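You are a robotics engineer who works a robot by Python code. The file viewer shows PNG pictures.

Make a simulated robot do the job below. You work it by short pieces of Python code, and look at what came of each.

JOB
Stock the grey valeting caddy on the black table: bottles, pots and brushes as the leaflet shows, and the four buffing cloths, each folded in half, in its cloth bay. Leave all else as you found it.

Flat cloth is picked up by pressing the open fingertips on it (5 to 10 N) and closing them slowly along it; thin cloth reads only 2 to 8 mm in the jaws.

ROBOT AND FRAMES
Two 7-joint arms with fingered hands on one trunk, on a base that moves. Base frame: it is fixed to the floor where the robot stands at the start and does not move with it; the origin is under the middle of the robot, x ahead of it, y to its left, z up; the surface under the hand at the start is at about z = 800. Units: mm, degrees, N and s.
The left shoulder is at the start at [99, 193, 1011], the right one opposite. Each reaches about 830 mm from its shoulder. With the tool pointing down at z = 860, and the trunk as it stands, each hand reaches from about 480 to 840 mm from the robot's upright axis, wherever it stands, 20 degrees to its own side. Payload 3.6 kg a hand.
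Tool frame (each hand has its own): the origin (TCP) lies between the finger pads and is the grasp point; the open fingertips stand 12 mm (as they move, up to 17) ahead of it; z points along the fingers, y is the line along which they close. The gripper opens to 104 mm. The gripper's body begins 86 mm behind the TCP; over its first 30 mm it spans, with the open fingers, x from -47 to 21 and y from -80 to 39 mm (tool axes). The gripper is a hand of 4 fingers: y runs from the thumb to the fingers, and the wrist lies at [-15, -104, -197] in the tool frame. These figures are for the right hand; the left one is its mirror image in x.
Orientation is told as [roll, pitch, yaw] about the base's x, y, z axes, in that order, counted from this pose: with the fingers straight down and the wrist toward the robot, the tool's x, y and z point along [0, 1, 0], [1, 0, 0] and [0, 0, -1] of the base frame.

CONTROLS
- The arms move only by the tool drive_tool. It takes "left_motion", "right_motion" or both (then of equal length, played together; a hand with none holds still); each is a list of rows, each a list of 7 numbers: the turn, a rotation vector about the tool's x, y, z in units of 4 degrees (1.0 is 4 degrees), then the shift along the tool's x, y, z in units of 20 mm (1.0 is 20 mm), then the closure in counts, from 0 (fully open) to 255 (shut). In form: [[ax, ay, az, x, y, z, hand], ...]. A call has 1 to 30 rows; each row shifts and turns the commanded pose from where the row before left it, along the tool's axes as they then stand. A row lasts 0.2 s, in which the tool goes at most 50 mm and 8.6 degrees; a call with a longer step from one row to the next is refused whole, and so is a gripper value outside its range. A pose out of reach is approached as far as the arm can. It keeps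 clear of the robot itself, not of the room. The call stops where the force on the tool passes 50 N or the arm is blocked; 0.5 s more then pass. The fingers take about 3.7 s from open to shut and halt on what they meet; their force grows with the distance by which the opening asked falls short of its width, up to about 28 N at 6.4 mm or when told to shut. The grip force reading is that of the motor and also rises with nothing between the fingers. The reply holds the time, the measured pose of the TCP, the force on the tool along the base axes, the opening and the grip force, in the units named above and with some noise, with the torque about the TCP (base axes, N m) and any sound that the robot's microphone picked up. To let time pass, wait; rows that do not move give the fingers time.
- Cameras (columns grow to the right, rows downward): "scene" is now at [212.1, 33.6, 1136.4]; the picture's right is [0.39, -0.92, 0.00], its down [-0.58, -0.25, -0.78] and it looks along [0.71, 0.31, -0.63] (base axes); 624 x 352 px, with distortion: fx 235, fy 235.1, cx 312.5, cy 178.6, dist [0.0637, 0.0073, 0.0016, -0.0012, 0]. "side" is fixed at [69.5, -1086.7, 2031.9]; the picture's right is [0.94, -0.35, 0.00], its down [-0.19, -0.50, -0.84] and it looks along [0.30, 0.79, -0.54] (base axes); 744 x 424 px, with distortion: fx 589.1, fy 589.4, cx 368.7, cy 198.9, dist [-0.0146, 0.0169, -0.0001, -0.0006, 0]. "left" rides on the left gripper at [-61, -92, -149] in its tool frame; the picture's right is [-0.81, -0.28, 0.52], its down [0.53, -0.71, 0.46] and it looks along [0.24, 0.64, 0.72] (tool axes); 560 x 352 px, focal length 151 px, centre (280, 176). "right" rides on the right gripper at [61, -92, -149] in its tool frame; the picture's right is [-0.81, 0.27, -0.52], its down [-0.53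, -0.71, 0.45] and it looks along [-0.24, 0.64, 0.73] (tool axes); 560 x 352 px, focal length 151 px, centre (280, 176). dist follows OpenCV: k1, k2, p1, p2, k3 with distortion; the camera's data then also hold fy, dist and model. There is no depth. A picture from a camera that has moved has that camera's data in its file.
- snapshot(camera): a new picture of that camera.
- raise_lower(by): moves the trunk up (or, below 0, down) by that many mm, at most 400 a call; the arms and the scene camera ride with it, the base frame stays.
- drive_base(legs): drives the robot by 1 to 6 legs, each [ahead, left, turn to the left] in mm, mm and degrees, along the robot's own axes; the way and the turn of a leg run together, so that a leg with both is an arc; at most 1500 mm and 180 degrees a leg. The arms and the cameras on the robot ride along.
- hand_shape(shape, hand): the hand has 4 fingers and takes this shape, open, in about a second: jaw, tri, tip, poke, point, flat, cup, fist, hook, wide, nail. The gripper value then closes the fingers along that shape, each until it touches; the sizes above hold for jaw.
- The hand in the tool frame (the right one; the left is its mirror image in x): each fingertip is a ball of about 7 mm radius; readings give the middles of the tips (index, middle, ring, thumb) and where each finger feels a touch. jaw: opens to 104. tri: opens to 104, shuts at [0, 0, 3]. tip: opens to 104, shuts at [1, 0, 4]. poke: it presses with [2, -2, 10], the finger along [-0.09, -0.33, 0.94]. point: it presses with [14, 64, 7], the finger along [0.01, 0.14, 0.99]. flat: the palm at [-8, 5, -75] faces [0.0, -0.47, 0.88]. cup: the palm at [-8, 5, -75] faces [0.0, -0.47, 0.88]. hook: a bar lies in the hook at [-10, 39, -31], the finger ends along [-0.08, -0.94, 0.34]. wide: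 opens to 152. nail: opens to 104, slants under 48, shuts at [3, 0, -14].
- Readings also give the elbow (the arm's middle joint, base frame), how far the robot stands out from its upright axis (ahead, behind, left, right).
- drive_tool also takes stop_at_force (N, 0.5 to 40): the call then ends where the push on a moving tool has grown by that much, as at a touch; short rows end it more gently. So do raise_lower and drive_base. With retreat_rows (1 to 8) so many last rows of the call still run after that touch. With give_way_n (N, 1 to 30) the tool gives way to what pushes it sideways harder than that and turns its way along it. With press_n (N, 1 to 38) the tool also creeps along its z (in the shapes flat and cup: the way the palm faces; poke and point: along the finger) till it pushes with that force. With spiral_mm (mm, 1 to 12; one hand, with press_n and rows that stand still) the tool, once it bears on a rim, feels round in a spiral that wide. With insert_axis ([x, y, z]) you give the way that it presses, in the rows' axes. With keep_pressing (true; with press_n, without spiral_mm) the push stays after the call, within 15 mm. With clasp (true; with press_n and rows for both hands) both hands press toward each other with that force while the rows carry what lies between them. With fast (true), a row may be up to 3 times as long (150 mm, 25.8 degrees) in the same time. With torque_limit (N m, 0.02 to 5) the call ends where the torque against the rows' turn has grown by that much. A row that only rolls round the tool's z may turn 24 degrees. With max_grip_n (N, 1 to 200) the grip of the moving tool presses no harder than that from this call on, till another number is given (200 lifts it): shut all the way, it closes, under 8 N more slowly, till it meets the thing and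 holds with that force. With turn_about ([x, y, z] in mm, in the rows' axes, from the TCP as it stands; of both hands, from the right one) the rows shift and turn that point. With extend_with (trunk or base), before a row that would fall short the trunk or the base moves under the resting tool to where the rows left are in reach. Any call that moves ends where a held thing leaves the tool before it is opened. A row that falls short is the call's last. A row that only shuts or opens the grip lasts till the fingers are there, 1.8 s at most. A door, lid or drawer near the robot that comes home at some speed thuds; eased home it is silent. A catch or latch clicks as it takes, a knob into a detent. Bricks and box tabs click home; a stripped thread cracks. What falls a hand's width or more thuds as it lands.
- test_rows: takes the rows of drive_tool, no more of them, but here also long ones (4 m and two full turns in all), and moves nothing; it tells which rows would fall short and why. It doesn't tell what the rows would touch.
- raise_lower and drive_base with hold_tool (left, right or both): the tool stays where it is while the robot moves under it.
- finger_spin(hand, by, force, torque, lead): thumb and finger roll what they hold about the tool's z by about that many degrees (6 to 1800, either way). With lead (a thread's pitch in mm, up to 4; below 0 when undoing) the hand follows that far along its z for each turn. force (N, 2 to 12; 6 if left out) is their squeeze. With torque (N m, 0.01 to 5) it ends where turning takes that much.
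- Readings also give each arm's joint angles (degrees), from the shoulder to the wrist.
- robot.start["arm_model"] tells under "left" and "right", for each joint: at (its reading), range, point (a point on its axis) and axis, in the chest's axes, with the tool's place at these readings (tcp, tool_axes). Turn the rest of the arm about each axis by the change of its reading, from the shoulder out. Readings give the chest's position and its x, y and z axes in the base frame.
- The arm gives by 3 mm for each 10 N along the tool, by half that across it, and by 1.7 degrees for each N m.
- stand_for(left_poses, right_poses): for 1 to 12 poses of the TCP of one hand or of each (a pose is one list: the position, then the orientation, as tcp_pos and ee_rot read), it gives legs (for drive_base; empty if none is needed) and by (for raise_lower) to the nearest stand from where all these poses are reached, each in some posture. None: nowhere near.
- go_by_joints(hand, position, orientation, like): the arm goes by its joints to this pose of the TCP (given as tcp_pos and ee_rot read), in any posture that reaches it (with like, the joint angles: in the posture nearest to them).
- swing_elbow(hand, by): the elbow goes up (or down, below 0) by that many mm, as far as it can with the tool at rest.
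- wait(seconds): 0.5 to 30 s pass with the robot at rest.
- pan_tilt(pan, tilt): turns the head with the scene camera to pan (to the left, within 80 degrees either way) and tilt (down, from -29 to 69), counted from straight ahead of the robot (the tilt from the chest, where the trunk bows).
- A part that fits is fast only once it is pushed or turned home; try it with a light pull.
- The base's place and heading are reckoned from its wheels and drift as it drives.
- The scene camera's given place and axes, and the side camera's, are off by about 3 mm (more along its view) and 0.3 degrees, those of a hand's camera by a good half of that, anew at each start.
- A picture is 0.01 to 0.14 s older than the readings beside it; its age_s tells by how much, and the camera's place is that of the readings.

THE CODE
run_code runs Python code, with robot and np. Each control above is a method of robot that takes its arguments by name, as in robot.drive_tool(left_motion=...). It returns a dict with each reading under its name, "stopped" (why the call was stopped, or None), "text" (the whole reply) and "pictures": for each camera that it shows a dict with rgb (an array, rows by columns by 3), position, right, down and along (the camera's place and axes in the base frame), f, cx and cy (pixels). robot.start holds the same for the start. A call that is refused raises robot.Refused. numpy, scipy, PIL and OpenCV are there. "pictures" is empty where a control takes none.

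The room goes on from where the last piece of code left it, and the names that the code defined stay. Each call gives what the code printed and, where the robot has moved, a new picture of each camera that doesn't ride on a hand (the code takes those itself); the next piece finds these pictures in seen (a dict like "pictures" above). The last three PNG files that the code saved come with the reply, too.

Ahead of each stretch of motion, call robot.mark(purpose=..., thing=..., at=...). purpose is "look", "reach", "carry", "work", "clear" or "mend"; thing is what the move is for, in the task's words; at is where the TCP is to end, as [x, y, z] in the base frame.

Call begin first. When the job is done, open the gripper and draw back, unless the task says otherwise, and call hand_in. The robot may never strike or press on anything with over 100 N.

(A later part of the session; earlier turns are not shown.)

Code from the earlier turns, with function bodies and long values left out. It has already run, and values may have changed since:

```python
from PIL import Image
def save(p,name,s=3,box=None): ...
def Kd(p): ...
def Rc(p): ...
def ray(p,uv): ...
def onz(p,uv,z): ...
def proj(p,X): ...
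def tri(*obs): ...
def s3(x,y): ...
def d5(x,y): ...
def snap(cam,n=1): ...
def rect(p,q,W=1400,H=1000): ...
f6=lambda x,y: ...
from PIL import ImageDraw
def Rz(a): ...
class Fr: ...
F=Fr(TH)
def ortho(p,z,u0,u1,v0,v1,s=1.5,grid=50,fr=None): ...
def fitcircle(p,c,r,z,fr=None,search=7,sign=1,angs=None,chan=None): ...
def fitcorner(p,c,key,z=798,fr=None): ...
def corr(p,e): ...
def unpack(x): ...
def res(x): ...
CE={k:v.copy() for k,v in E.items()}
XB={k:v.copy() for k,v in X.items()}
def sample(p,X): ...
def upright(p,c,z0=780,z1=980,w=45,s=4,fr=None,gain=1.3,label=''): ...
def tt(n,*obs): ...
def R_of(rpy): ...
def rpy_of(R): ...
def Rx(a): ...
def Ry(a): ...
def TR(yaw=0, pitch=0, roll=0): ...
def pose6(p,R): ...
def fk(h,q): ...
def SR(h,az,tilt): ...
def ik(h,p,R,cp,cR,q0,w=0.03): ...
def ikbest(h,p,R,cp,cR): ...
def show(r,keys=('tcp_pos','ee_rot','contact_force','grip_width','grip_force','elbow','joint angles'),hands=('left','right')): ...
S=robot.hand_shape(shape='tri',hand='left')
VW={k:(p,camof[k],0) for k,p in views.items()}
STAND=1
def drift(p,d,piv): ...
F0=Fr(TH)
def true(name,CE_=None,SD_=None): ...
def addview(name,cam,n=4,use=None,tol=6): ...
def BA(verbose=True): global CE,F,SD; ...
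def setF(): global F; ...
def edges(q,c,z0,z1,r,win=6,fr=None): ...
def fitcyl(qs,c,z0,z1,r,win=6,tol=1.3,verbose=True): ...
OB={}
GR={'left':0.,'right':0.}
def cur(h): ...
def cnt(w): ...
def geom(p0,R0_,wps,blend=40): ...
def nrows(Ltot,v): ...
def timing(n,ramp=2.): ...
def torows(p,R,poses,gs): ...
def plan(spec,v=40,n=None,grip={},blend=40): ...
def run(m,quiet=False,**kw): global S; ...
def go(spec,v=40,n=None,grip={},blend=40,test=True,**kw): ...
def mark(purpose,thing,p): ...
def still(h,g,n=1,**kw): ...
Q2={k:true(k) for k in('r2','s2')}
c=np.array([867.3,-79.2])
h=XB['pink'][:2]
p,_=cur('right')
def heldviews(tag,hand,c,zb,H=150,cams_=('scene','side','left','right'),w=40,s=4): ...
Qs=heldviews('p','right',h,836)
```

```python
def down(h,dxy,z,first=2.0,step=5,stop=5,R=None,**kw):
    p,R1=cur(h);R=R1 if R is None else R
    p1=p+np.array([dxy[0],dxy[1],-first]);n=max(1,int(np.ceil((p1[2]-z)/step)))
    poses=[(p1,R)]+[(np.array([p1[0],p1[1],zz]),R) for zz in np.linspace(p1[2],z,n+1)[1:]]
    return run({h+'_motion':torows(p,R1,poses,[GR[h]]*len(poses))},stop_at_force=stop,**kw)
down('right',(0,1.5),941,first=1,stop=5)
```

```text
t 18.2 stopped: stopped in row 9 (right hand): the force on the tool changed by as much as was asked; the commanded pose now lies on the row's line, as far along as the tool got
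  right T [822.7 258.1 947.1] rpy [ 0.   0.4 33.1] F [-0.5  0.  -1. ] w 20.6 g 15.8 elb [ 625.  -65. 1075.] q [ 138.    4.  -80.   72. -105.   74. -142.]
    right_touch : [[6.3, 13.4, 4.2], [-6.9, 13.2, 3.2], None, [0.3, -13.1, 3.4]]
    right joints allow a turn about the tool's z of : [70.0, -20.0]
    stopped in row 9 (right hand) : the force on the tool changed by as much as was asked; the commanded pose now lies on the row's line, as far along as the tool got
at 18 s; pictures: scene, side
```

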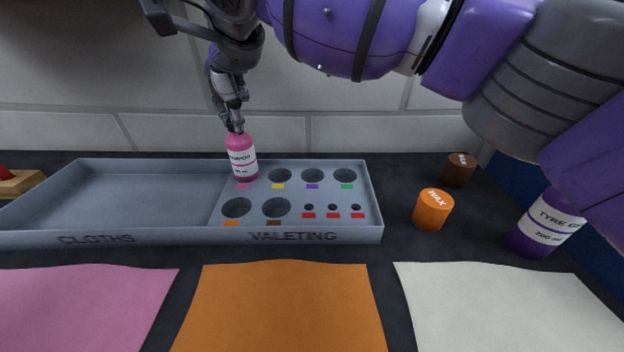

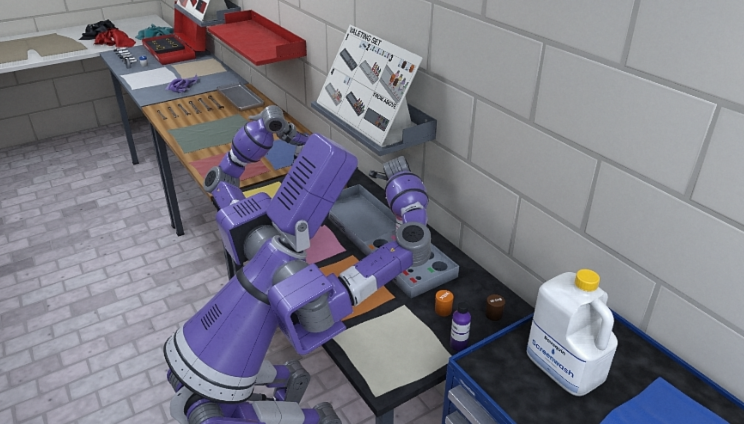

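```python
p,R=cur('right');c=OB['purpleB']
mark('clear','pink bottle',(p[0],p[1],985))
still('right',cnt(42),1,quiet=True)
mark('reach','purple bottle',(*c,941))
go({'right':[((p[0],p[1],988),R,18),((770,130,995),TR(18)),((*c,995),TR(-5),40),((*c,941),TR(-5))]},grip={'right':cnt(48)})
still('right',255,1,max_grip_n=16)
print(S['right_fingertips'])
```

```text
t 23.4 stopped: None
  right T [ 681.1 -222.1  938.7] rpy [ 0.3 -0.2 -4.8] F [-0.3  0.3  0. ] w 47.6 g 0.0 elb [ 360. -389. 1025.] q [ 135.   88.  -71.  127. -100.   84. -136.]
    right joints allow a turn about the tool's z of : [70.0, -20.0]
t 25.3 stopped: None
  right T [ 681.  -222.   939.2] rpy [ 0.3 -0.2 -4.8] F [-0.8 -0.   0.5] w 20.3 g 11.0 elb [ 360. -389. 1026.] q [ 135.   88.  -71.  126. -100.   84. -136.]
    left_mean force : [0.06, 0.14, 0.03]
    right_mean force : [-0.4, -0.09, 0.25]
    right_touch : [[6.7, 13.1, 3.5], [-7.0, 12.2, 4.0], None, [0.9, -12.9, 3.1]]
    right joints allow a turn about the tool's z of : [70.0, -20.0]
[[9.4, 17.7, 4.6], [-9.7, 16.3, 4.1], [-25.4, -6.2, -59.7], [0.0, -17.6, 3.1]]
at 25 s; pictures: scene, side
```

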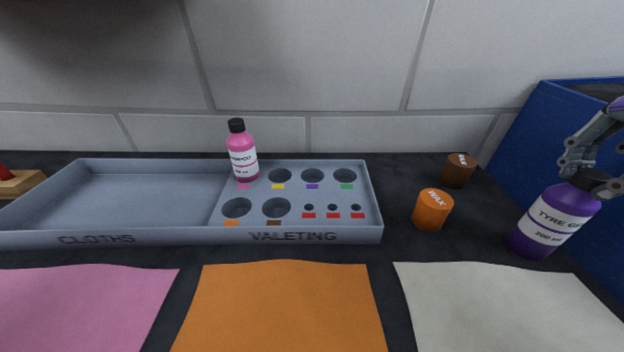

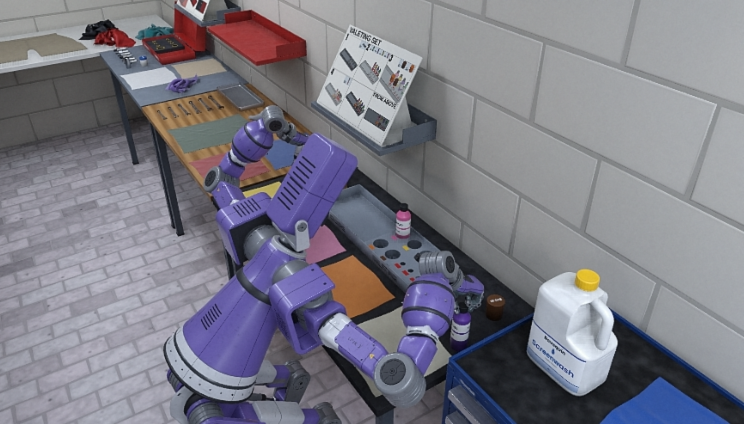

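```python
h=XB['purple'][:2]
mark('carry','purple bottle',(*h,944))
p,_=cur('right')
go({'right':[((p[0],p[1],1020),TR(-5),35),((770,-20,1012),TR(8)),((*h,1000),TR(18),25),((*h,976),TR(18))]},v=35,max_grip_n=16)
Qs=heldviews('u','right',h,836)
def bottlefit(Qs,h,zb):
    for k,q in Qs.items():
        o=[]
        for z0,z1 in((zb+4,zb+28),(zb+38,zb+60),(zb+68,zb+90)):
            e,off,r,g=edges(q,h,z0,z1,24,win=5);o.append('%.1f(r%.1f g%.0f)'%(off,r,g))
        print(k,e,o)
bottlefit(Qs,h,836)
```

```text
t 28.9 stopped: None
  right T [826.  121.2 975.3] rpy [-0.1  0.  17.9] F [-0.1 -0.1 -2.1] w 19.7 g 16.2 elb [ 609. -172. 1085.] q [ 141.   23.  -79.   89. -106.   83. -131.]
    right_touch : [[6.6, 13.3, 4.2], [-6.9, 12.0, 4.1], None, [-0.1, -13.3, 2.9]]
    right joints allow a turn about the tool's z of : [100.0, -30.0]
scene [ 0. -1.] ['0.6(r21.2 g2)', '0.0(r24.6 g12)', '-0.6(r24.4 g6)']
side [ 0.8 -0.6] ['3.6(r22.8 g0)', '2.0(r26.8 g0)', '2.0(r26.8 g0)']
left [-0.8 -0.6] ['-1.0(r23.4 g4)', '-2.0(r24.4 g11)', '-2.0(r24.2 g5)']
right [-0.3 -1. ] ['1.5(r24.3 g12)', '-0.8(r23.0 g10)', '0.5(r24.9 g17)']
at 29 s; pictures: scene, side, b.png
```

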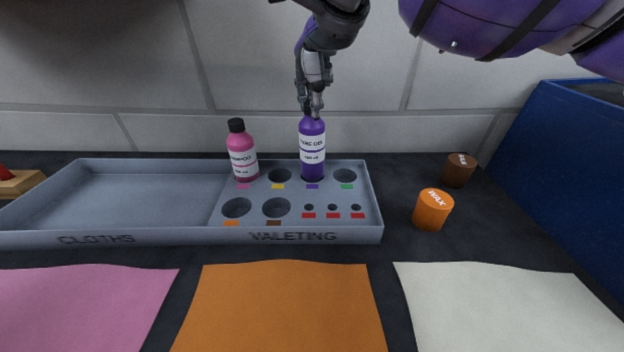

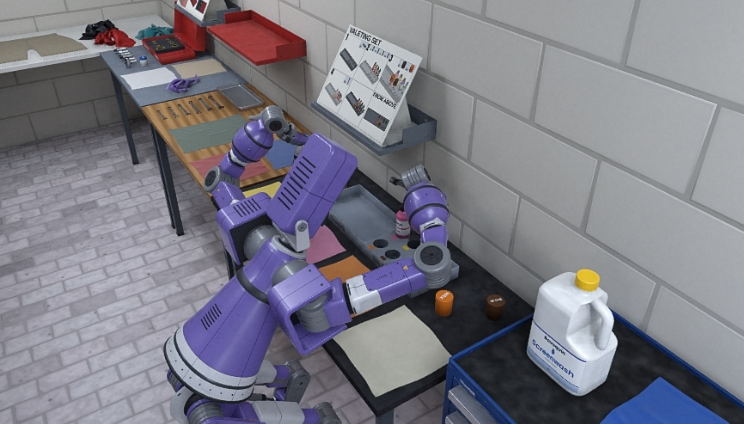

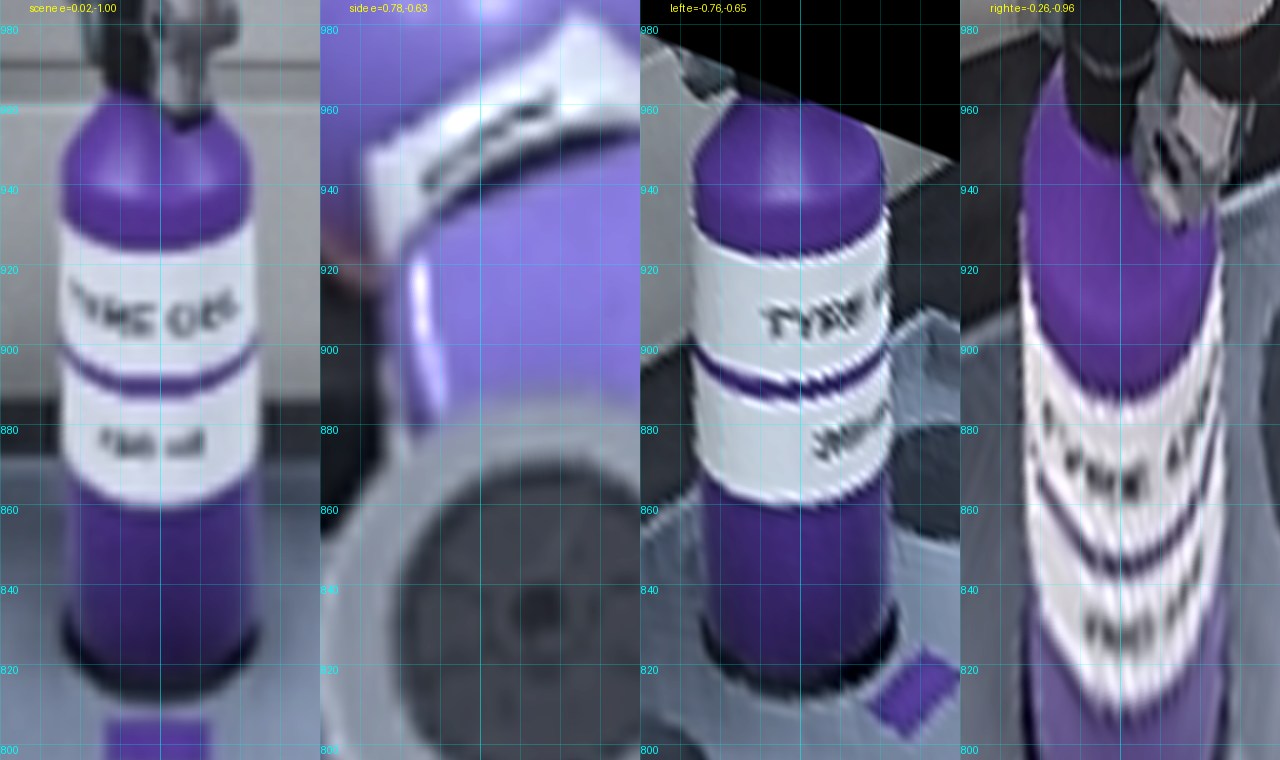

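```python
down('right',(-1.7,0.5),939,first=1,stop=4)
```

```text
t 31.4 stopped: stopped in row 9 (right hand): the force on the tool changed by as much as was asked; the commanded pose now lies on the row's line, as far along as the tool got
  right T [823.6 121.2 943.8] rpy [-0.1  0.1 17.9] F [-0.4 -0.7 -0.9] w 20.0 g 16.1 elb [ 610. -179. 1068.] q [ 138.   24.  -80.   93. -109.   81. -128.]
    right_touch : [[6.9, 12.3, 3.6], [-7.8, 12.2, 4.1], None, [-0.3, -13.4, 3.0]]
    right joints allow a turn about the tool's z of : [110.0, -30.0]
    stopped in row 9 (right hand) : the force on the tool changed by as much as was asked; the commanded pose now lies on the row's line, as far along as the tool got
at 31 s; pictures: scene, side
```

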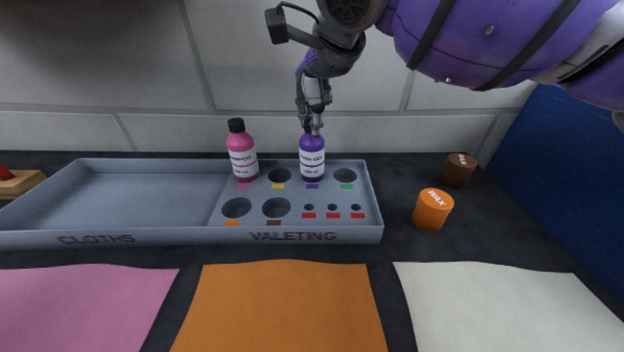

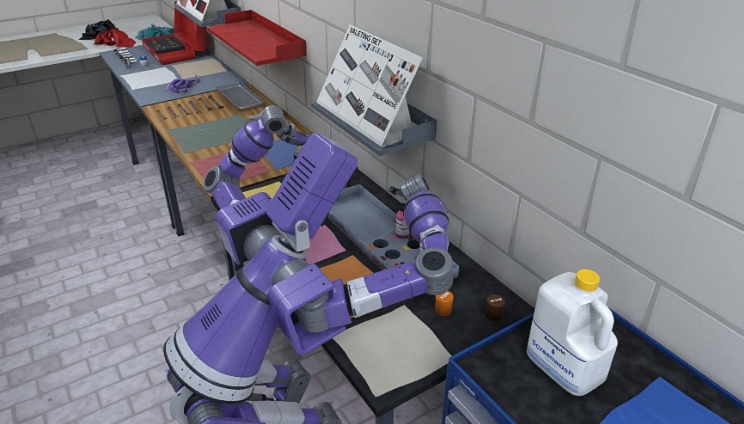

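```python
Qy={k:true(k) for k in ('sc','pl','side','left','pright','uright')}
c=fitcyl(Qy,OB['yellowB'],804,824,24,win=4);c2=fitcyl(Qy,OB['yellowB'],838,870,24.5,win=4)
print(np.array([onz(true('sc'),s3(179,238),945),onz(true('side'),d5(292,222),945)])@F0.R)
p,R=cur('right');c=OB['yellowB'];cb=OB['brownP']
mark('clear','purple bottle',(p[0],p[1],985))
still('right',cnt(42),1)
mark('reach','yellow bottle',(*c,941))
go({'right':[((p[0],p[1],992),R,18),((835,-60,985),TR(3)),((*cb,930),TR(-5))],'left':[((*c,1005),TR(15),50),((*c,968),TR(15))]},grip={'right':cnt(70),'left':cnt(52)})
addview('l3','left');addview('r3','right')
save(VW['l3'][0],'a.png',2.5);save(VW['r3'][0],'b.png',2.5)
```

```text
[680.8 679.7] [('sc', '-0.3', '23.9', '2.0', ''), ('pl', '-0.2', '24.6', '2.8', ''), ('side', '-0.4', '23.4', '3.6', ''), ('left', '0.9', '24.1', '4.4', ''), ('pright', '0.3', '23.7', '1.6', ''), ('uright', '-32.0', '0.0', '0.0', 'X')]
[681.7 680.6] [('sc', '0.1', '24.6', '6.2', ''), ('pl', '-2.4', '26.1', '1.3', 'X'), ('side', '1.3', '22.0', '1.1', 'X'), ('left', '-0.9', '23.0', '0.2', 'X'), ('pright', '0.0', '24.7', '13.3', ''), ('uright', '-32.5', '0.0', '0.0', 'X')]
[[685.5 684.3 945. ]
 [685.5 685.9 945. ]]
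t 33.0 stopped: None
  right T [823.6 121.2 943.8] rpy [-0.1  0.  17.9] F [-0.2 -0.5 -0.1] w 42.3 g 0.0 elb [ 610. -179. 1068.] q [ 138.   24.  -80.   93. -109.   81. -128.]
    left_mean force : [0.11, 0.19, -0.08]
    right_mean force : [-0.16, -0.54, -0.02]
    right joints allow a turn about the tool's z of : [110.0, -30.0]
t 35.6 stopped: None
  right T [ 846.1 -185.6  929.9] rpy [ 0.   0.1 -4.8] F [ 0.2 -0.   0.3] w 69.6 g 0.0 elb [ 503. -330. 1040.] q [ 135.   60.  -79.   94. -108.   79. -140.]
  left T [683.4 683.  967.9] rpy [-0.1 -0.1 14.9] F [0.1 0.1 0.1] w 50.5 g 0.0 elb [ 334.  620. 1017.] q [ 36.  88.  32.  87.  81. -84.   8.]
    left joints allow a turn about the tool's z of : [70.0, -140.0]
    right joints allow a turn about the tool's z of : [120.0, -20.0]
l3 [('PFL', [-0.6, -1.3]), ('YFL', [-1.1, -0.3]), ('YFR', [-1.2, -0.4])]
r3 [('green', [-0.6, 0.2])]
at 36 s; pictures: scene, side, a.png, b.png
```

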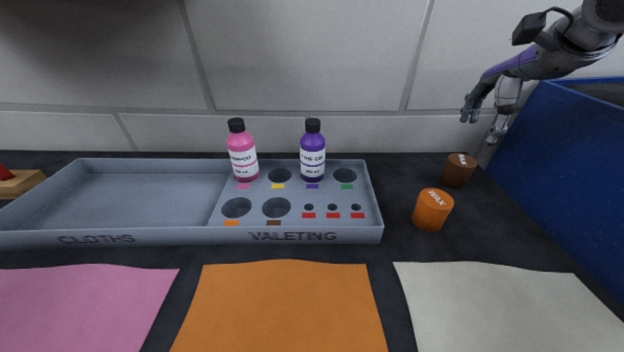

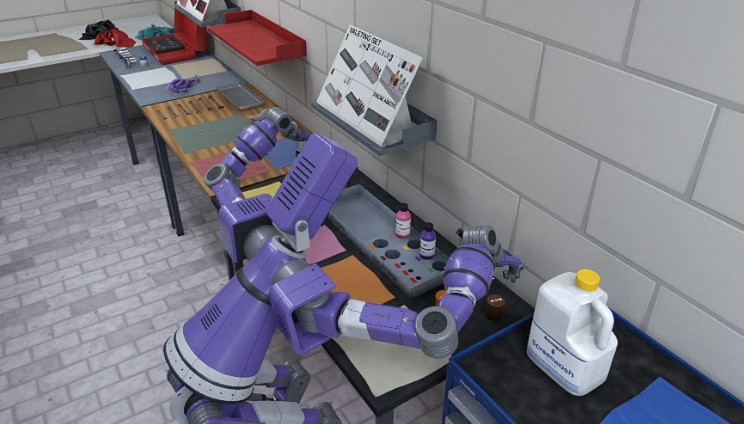

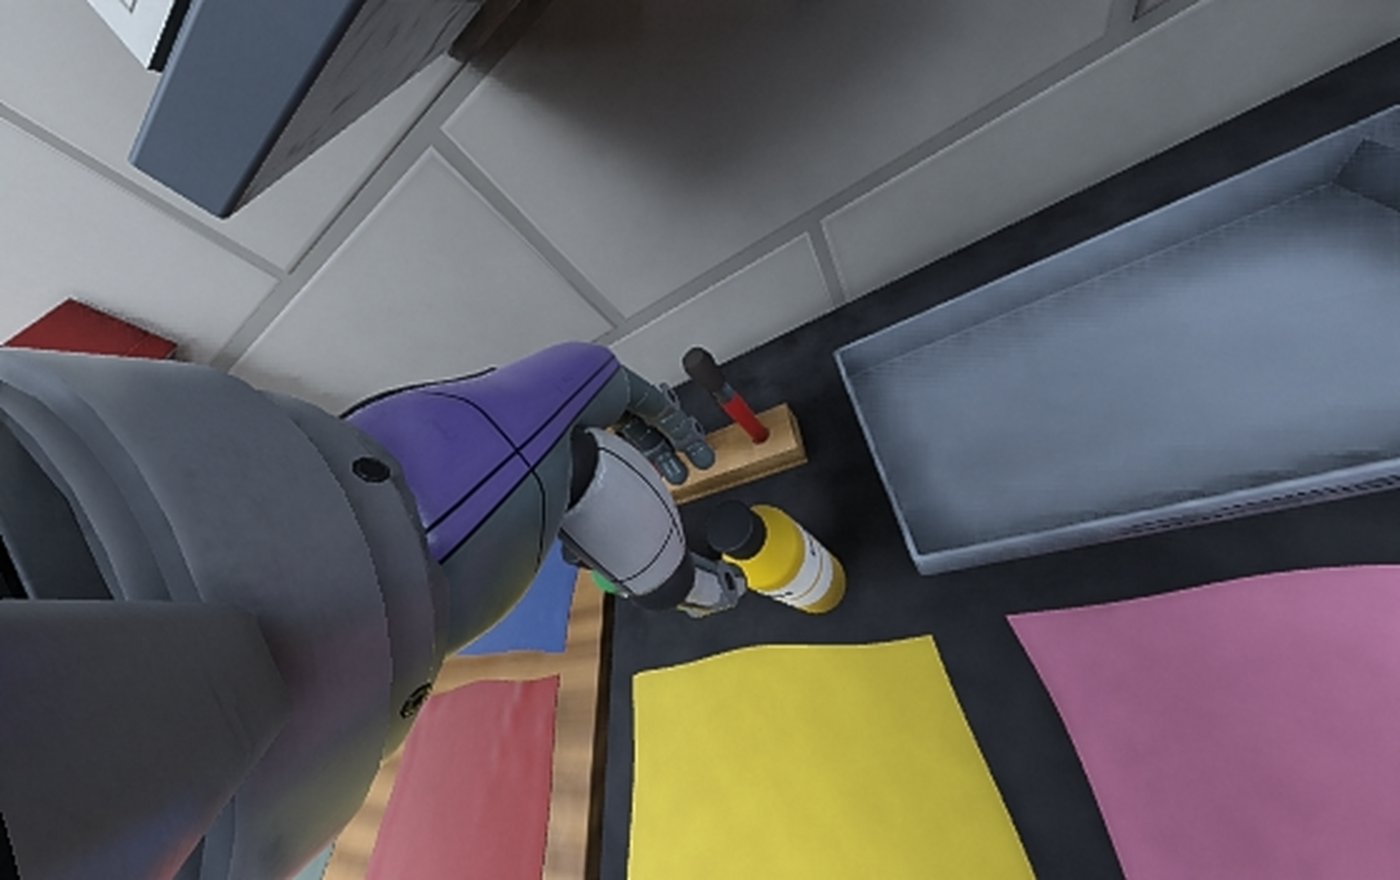

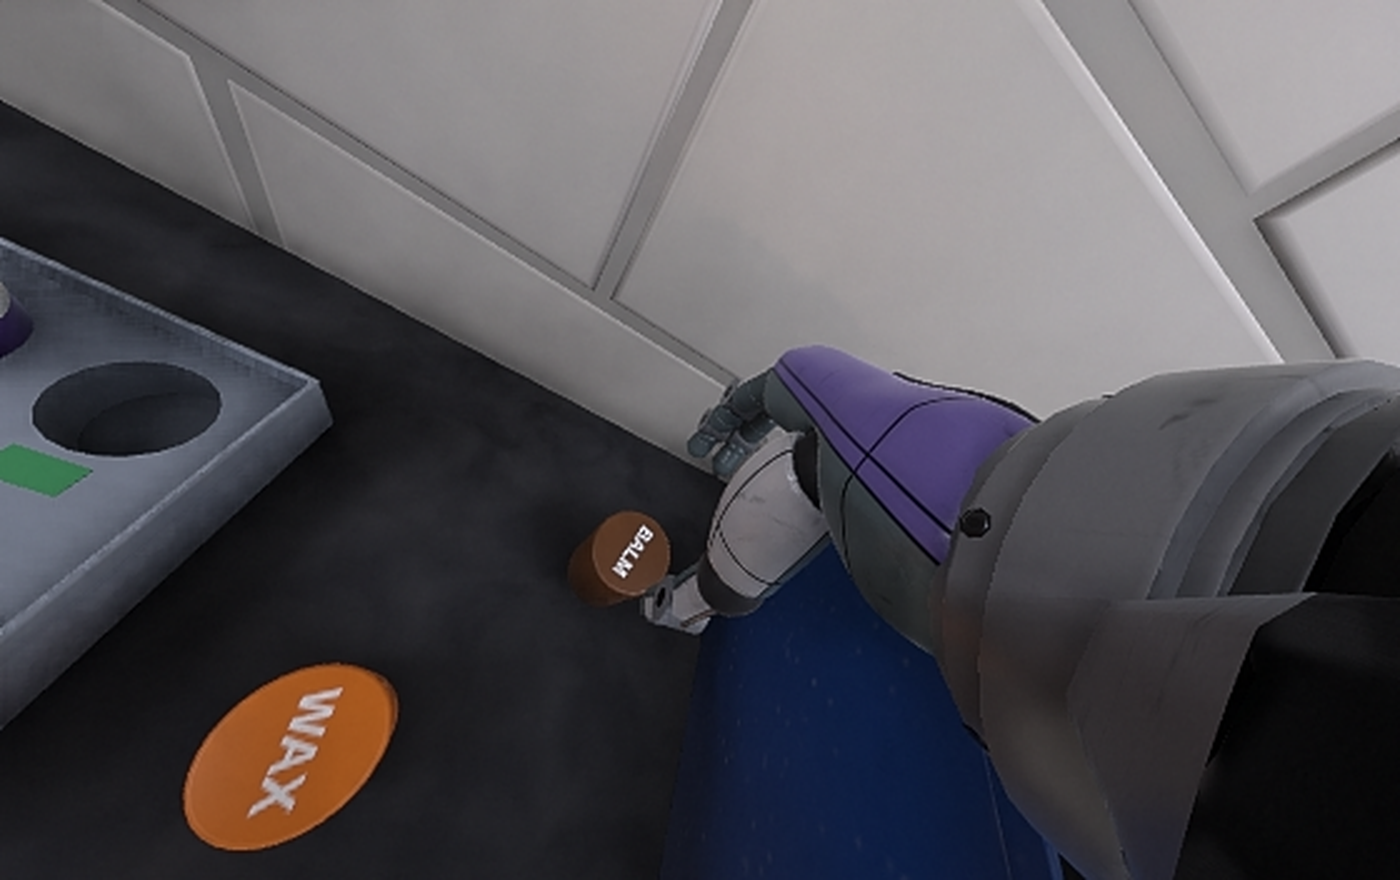

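```python
def overlay(q,circs,box,s=8,name='a.png',pts=(),gain=1.3,lines=()):
    im=Image.fromarray(np.clip(q['rgb']*gain,0,255).astype(np.uint8)).crop(box);im=im.resize((im.width*s,im.height*s),Image.BICUBIC);D=ImageDraw.Draw(im)
    tf=lambda X:(proj(q,F0.b(X))-np.array(box[:2])+.5)*s
    for (c,z,r) in circs:
        a=np.linspace(0,2*np.pi,60);uv=tf(np.c_[c[0]+r*np.cos(a),c[1]+r*np.sin(a),np.full(60,z)])
        for x,y in uv: D.ellipse([x-1,y-1,x+1,y+1],fill=(0,255,0))
    for X in pts:
        x,y=tf([X])[0];D.ellipse([x-3,y-3,x+3,y+3],outline=(255,0,0))
    for L in lines: D.line([tuple(a) for a in tf(L)],fill=(0,255,255))
    if name: im.save(name)
    return im
def bot(c,zb=799): return [(c,zb+146,13.5),(c,zb+128,13.5),(c,zb+96,24),(c,zb+35,24),(c,zb+1,23.5)]
c=np.array([681.5,680.5])
overlay(true('l3'),bot(c),(260,170,360,260),10,'a.png',gain=1.6)
overlay(true('r2'),bot([867.3,-79.2]),(200,170,300,260),10,'b.png',gain=1.6)
cg=np.array([698,790.])
overlay(true('l1'),bot(cg),(185,205,285,275),10,'c.png',gain=1.6)
print(fitcyl({'l3':true('l3')},c,838,870,24.5))
```

```text
[682.2 679.8] [('l3', '-0.2', '25.1', '17.0', '')]
[682.2 679.8]
at 36 s; pictures: a.png, b.png, c.png
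```

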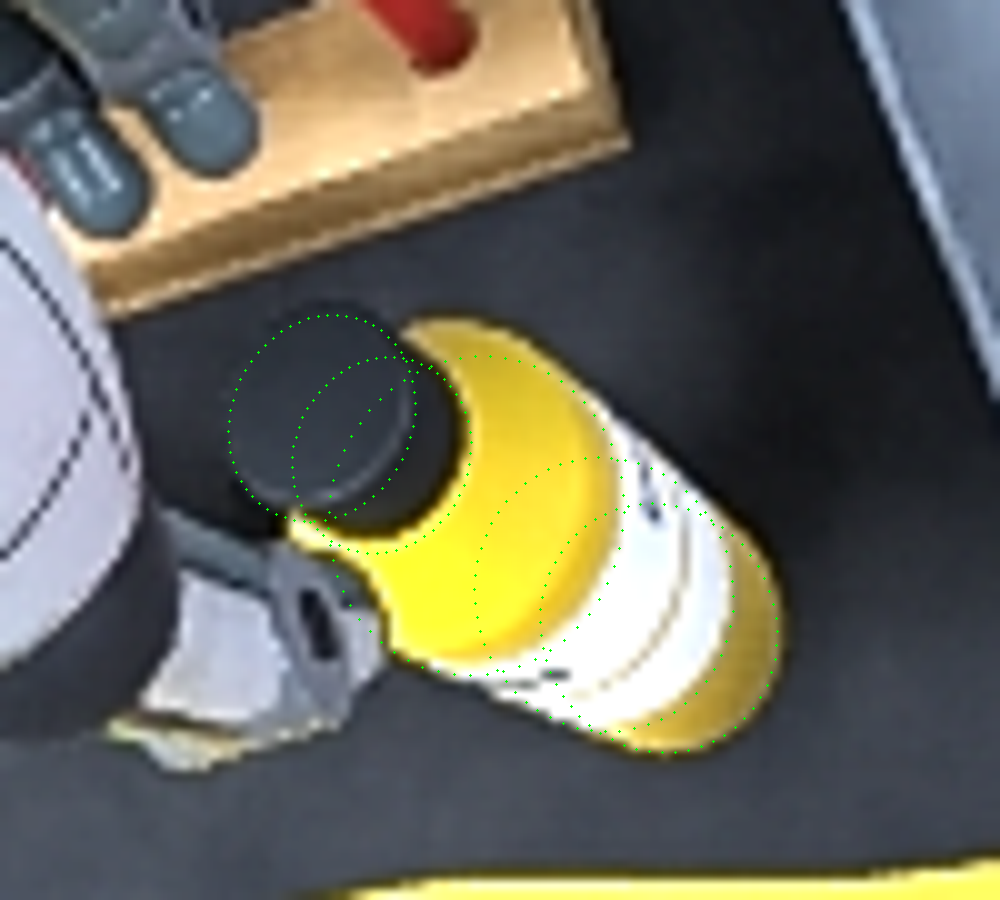

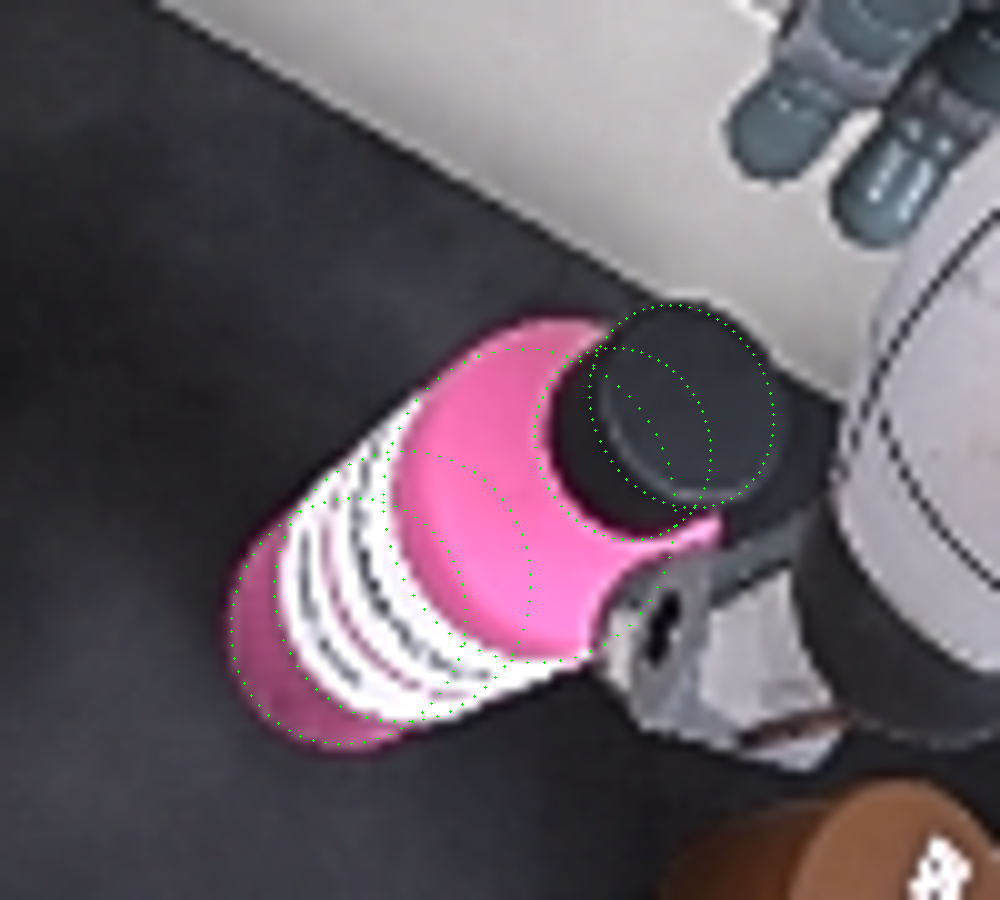

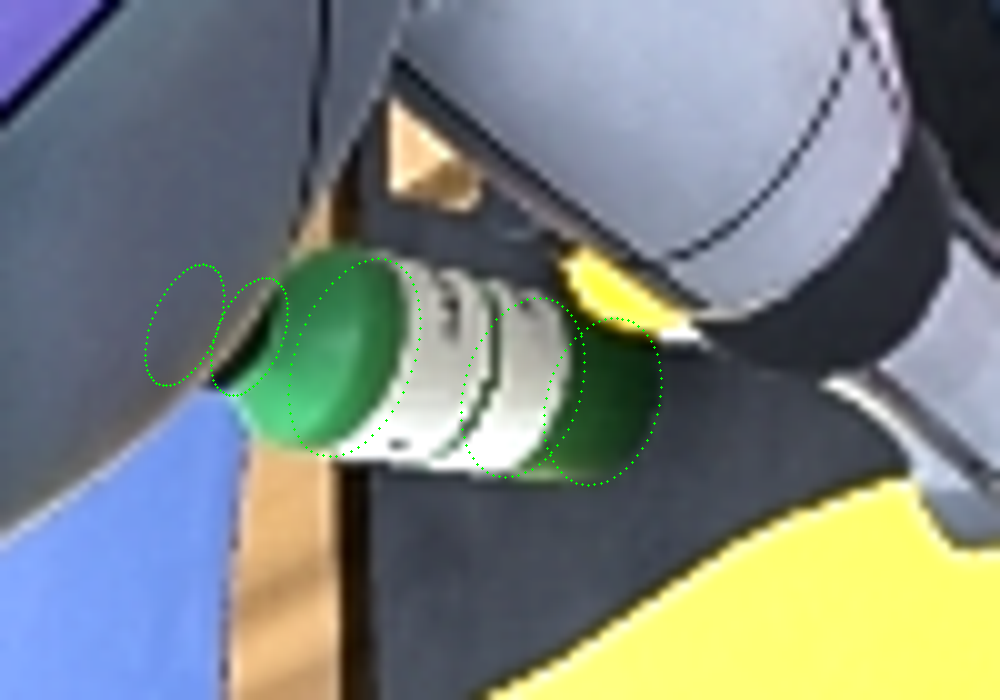

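```python
c=np.array([683,680.3])
go({'left':[((*c,941),TR(15))]},n=3,grip={'left':cnt(42)},quiet=True)
still('left',255,1,max_grip_n=16)
def armpts(h,q=None):
    cp=np.array(S['chest position']);cR=np.array(S['chest axes']).T
    return F.t(fk(h,np.array(S[h+'_joint angles']) if q is None else q)[2]@cR.T+cp)
def boxd(X,lo,hi): return np.linalg.norm(np.maximum(0,np.maximum(np.array(lo)-X,X-np.array(hi))),axis=-1)
def clear(h,q=None):
    P=armpts(h,q);t=np.linspace(0,1,21);X=P[5]+t[:,None]*(P[3]-P[5]);rad=np.interp(t,[0,.15,.35,.55,.75,1],[58,50,64,64,48,62])
    X=np.vstack([X,P[6]]);rad=np.r_[rad,45]
    return {n:round(float(np.min(boxd(X,*b)-rad))) for n,b in {'shelf':((753,296,1138),(990,762,1430)),'cab':((494,-1000,0),(990,-362,965)),'table':((365,-280,770),(990,900,800))}.items()}
h=XB['yellow'][:2];p,_=cur('left')
spec={'left':[((p[0],p[1],1008),TR(15),35),((680,330,1003),TR(12),80),((740,189,997),TR(15),40),((790,189,990),TR(18))]}
print(robot.test_rows(**plan(spec,v=35))['text'])
```

```text
t 38.4 stopped: None
  left T [683.2 680.  941.6] rpy [-0.1 -0.1 14.9] F [-0.1  0.3  0.7] w 19.1 g 12.3 elb [334. 619. 991.] q [ 36.  84.  33.  90.  77. -85.   9.]
    left_mean force : [0.02, 0.02, 0.25]
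    left_touch : [[-6.0, 10.6, 3.7], [7.1, 10.1, 4.3], None, [1.5, -16.1, 3.4]]
    right_mean force : [0.02, -0.05, 0.24]
    left joints allow a turn about the tool's z of : [80.0, -150.0]
every row is in reach
left fingertips at the last pose, as now bent (base frame): [[753.0, 344.0, 984.0], [744.0, 360.0, 984.0], [718.0, 363.0, 1049.0], [718.0, 335.0, 986.0]]
at 38 s; pictures: scene, side
```

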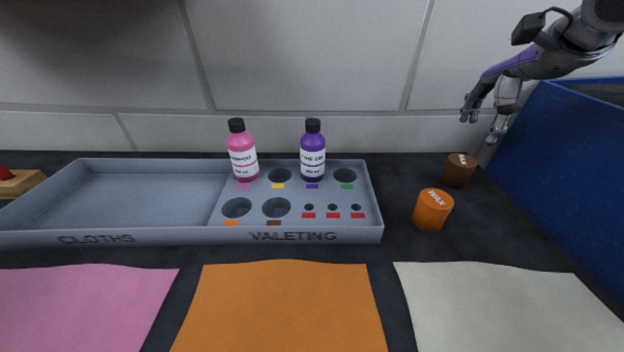

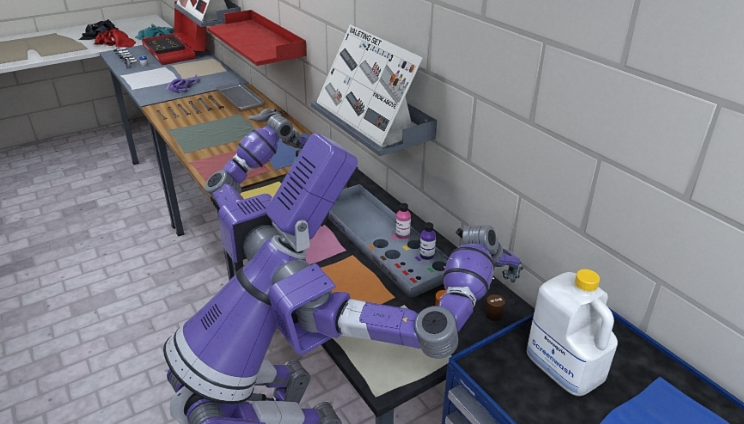

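```python
mark('carry','yellow bottle',(*h,946))
spec={'left':[((p[0],p[1],1008),TR(15),35),((700,320,1003),TR(12),80),((735,189,995),TR(16),45),((790,189,984),TR(20))]}
go(spec,v=35,max_grip_n=16)
print(clear('left'),S['left_fingertips'])
cp=np.array(S['chest position']);cR=np.array(S['chest axes']).T
for yaw in (20,30):
  for z in(978,946):
    q,e,m,_=ik('left',F.b([*h,z]),F.R@TR(yaw),cp,cR,np.array(S['left_joint angles']));print(yaw,z,q.round(),e,clear('left',q))
save(snap('left'),'a.png',2)
```

```text
t 43.8 stopped: None
  left T [792.7 189.1 982.1] rpy [ 0.4  0.4 20.3] F [-0.2 -0.1 -2.1] w 18.6 g 16.3 elb [ 585.  427. 1112.] q [ 147.   27.  -84.   98.   72. -102.   86.]
    left_touch : [[-5.9, 11.2, 3.4], [6.5, 9.7, 3.6], None, [-0.9, -15.0, 2.1]]
    left joints allow a turn about the tool's z of : [150.0, -90.0]
{'shelf': 42, 'cab': 512, 'table': 249} [[-8.3, 14.8, 3.9], [8.9, 14.2, 4.0], [24.5, -3.4, -65.5], [-0.2, -19.7, 3.1]]
20 978 [146.  25. -85.  92.  70. -98.  81.] 0.003724199674825154 {'shelf': 24, 'cab': 512, 'table': 245}
20 946 [143.  26. -87.  95.  68. -97.  84.] 0.00215072021416239 {'shelf': 23, 'cab': 501, 'table': 230}
30 978 [ 147.   22.  -86.   89.   70. -104.   90.] 0.00458457100421355 {'shelf': 28, 'cab': 495, 'table': 249}
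30 946 [ 144.   23.  -88.   92.   68. -102.   93.] 0.0033661367722768285 {'shelf': 27, 'cab': 484, 'table': 234}
at 44 s; pictures: scene, side, a.png
```

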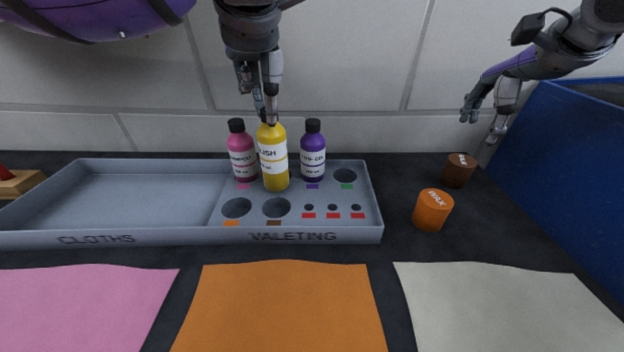

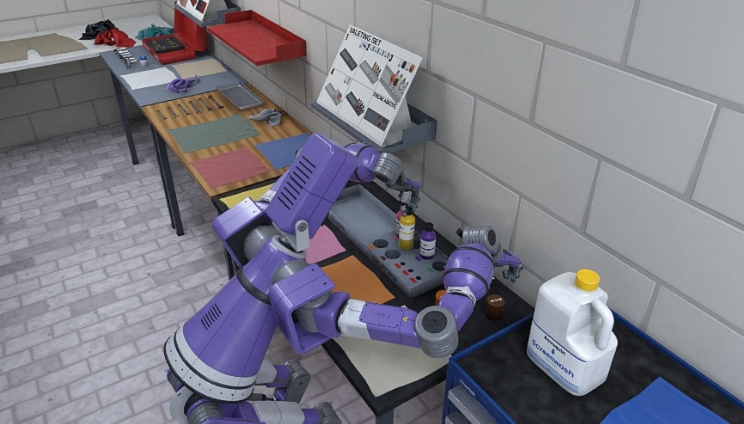

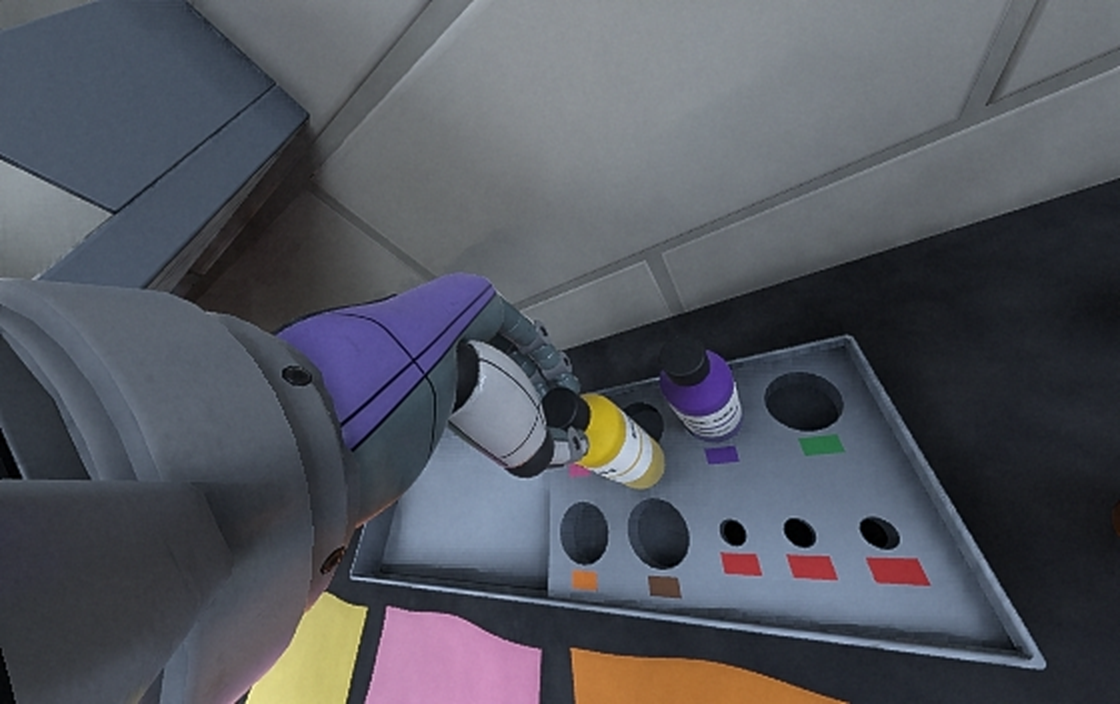

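```python
p,R=cur('left');cc=p[:2]
Qs=heldviews('y','left',cc,839,cams_=('scene','side','left'))
bottlefit(Qs,cc,839)
addview('l4','left',use=['green','orange','brown','b1','b2','b3','OFL','PFR'])
```

```text
scene [ 0.2 -1. ] ['-1.3(r24.9 g6)', '-1.1(r25.1 g10)', '-0.6(r24.0 g4)']
side [ 0.8 -0.6] ['-3.0(r24.4 g2)', '-3.5(r23.7 g5)', '0.0(r22.4 g3)']
left [ 0.8 -0.6] ['-3.6(r25.0 g12)', '-3.0(r25.4 g15)', '-2.3(r25.3 g11)']
l4 [('green', [0.0, 0.5]), ('orange', [-0.1, 2.0]), ('brown', [-0.2, 1.4]), ('b1', [-0.4, 1.2]), ('b2', [-0.4, 0.9]), ('b3', [-0.5, 0.6])]
at 44 s; pictures: b.png
```

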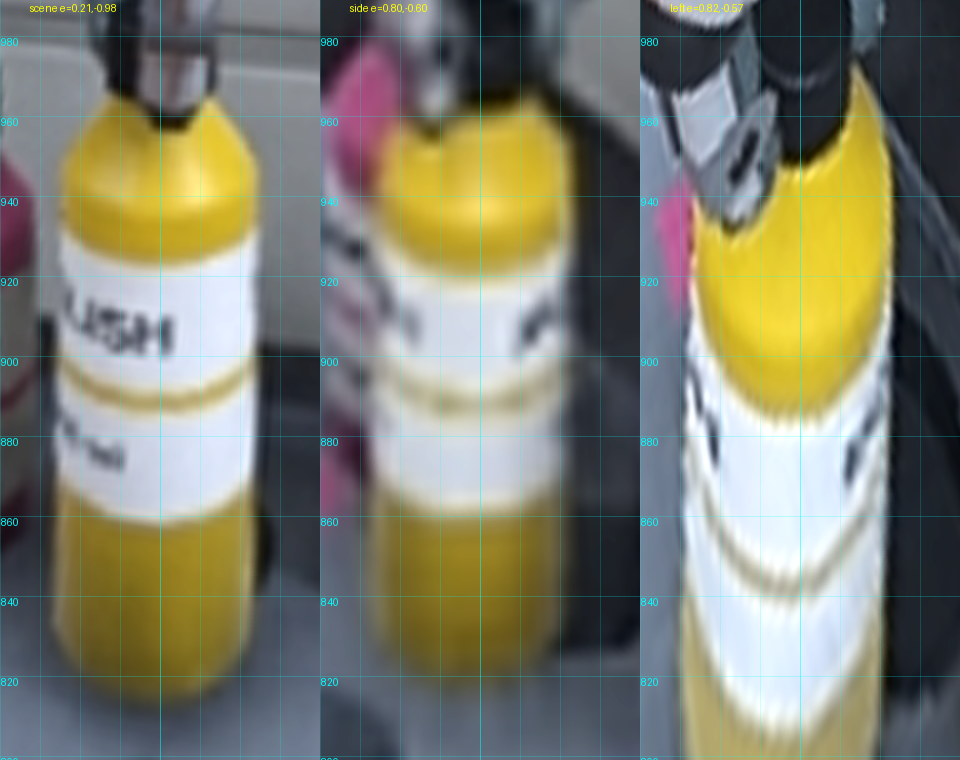

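```python
tg=h+np.array([3.4,-.8])
go({'left':[((*tg,978),R)]},n=3)
Qs=heldviews('y2','left',h,835,cams_=('scene','side','left'))
bottlefit(Qs,h,835);print(clear('left'))
```

```text
t 44.9 stopped: None
  left T [826.7 188.5 978.2] rpy [ 0.4  0.4 20.3] F [ 0.2  0.2 -2. ] w 18.6 g 16.3 elb [ 592.  413. 1106.] q [146.  24. -85.  90.  70. -99.  80.]
    left_touch : [[-6.2, 11.0, 3.4], [7.8, 10.2, 4.8], None, [0.5, -15.0, 3.0]]
    left joints allow a turn about the tool's z of : [130.0, -80.0]
scene [ 0.2 -1. ] ['-0.2(r24.4 g5)', '0.2(r24.6 g9)', '0.8(r24.0 g3)']
side [ 0.8 -0.6] ['-2.9(r22.5 g2)', '-2.7(r21.7 g2)', '1.0(r24.2 g4)']
left [ 0.8 -0.6] ['-1.0(r24.6 g10)', '-0.4(r25.2 g14)', '0.5(r25.1 g8)']
{'shelf': 22, 'cab': 510, 'table': 244}
at 45 s; pictures: scene, side, b.png
```

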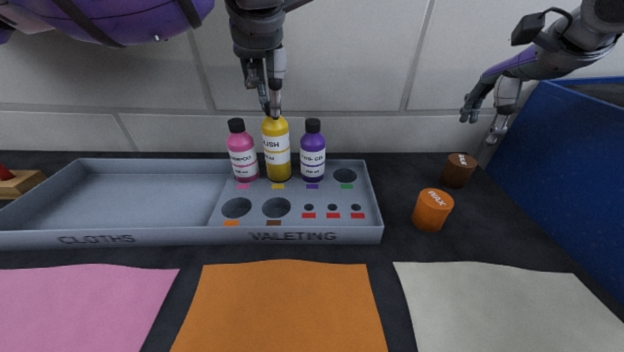

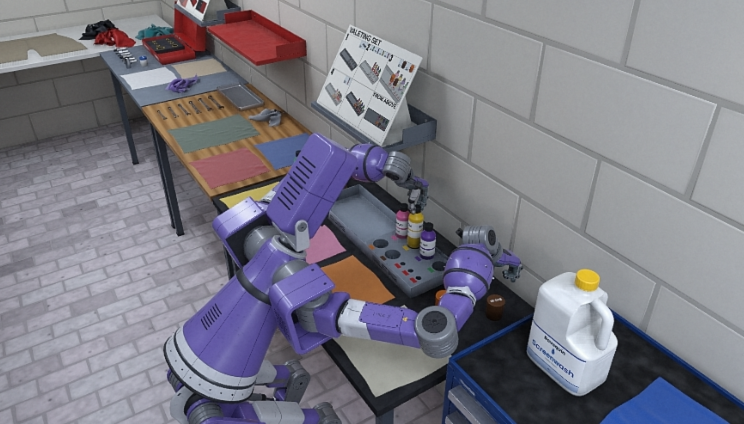

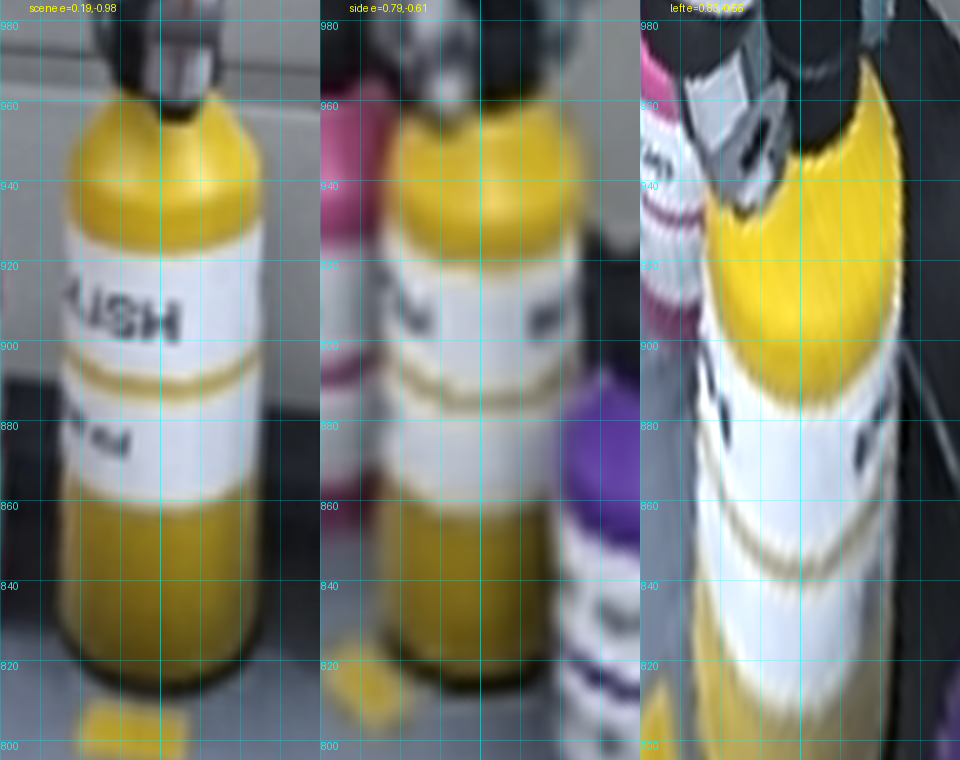

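```python
down('left',(0.2,-0.3),941,first=2,stop=4)
```

```text
t 47.2 stopped: stopped in row 9 (left hand): the force on the tool changed by as much as was asked; the commanded pose now lies on the row's line, as far along as the tool got
  left T [827.  188.1 948.2] rpy [ 0.3  0.3 20.3] F [-0.1  0.2 -0.8] w 18.3 g 15.8 elb [ 594.  419. 1093.] q [143.  26. -87.  93.  68. -97.  83.]
    left_touch : [[-5.7, 11.5, 4.0], [6.7, 10.3, 4.2], None, [1.1, -17.0, 3.5]]
    left joints allow a turn about the tool's z of : [140.0, -80.0]
    stopped in row 9 (left hand) : the force on the tool changed by as much as was asked; the commanded pose now lies on the row's line, as far along as the tool got
at 47 s; pictures: scene, side
```

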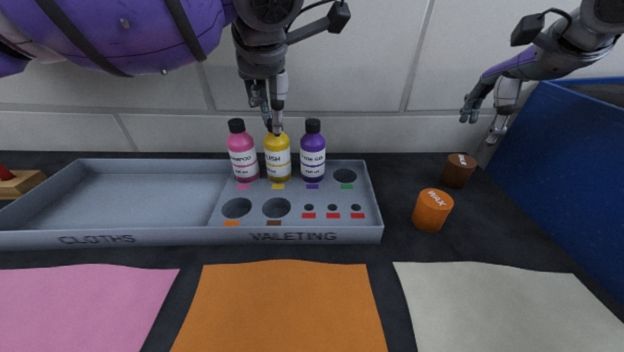

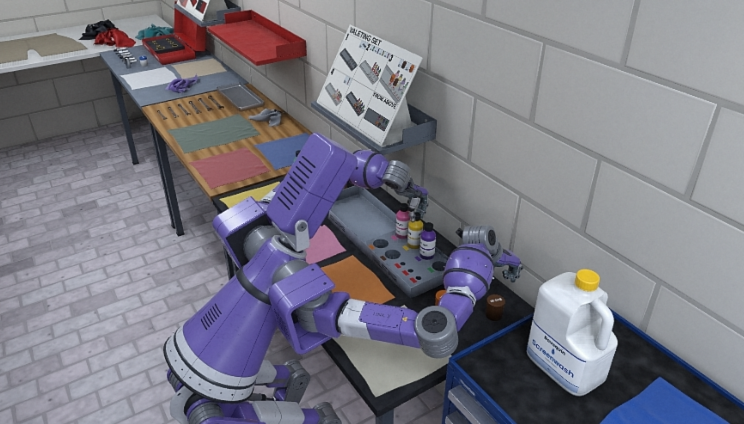

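```python
p,R=cur('left');cg=np.array([700.5,792])
mark('clear','yellow bottle',(p[0],p[1],985))
still('left',cnt(42),1,quiet=True)
mark('reach','green bottle',(*cg,941))
go({'left':[((p[0],p[1],986),R,18),((715,205,995),TR(18),50),((690,450,995),TR(18),80),((*cg,995),TR(26),30),((*cg,968),TR(26))]},grip={'left':cnt(50)},v=42)
print(clear('left'))
addview('l5','left')
overlay(true('l5'),bot(cg),(260,170,360,260),10,'a.png',gain=1.6)
print(fitcyl({'l5':true('l5')},cg,838,870,24.5))
save(VW['l5'][0],'b.png',2.5)
```

```text
t 53.3 stopped: None
  left T [699.9 792.  966.1] rpy [ 0.1  0.1 26. ] F [0.2 0.1 0.2] w 48.7 g 0.0 elb [ 383.  611. 1042.] q [140.  80. -72.  56.  75. -80.  -2.]
    left joints allow a turn about the tool's z of : [30.0, -90.0]
{'shelf': 80, 'cab': 920, 'table': 180}
l5 [('YFL', [-0.0, -2.7]), ('YFR', [-1.6, -2.1])]
[700.7 791.9] [('l5', '0.0', '25.7', '15.8', '')]
[700.7 791.9]
at 53 s; pictures: scene, side, a.png, b.png
```

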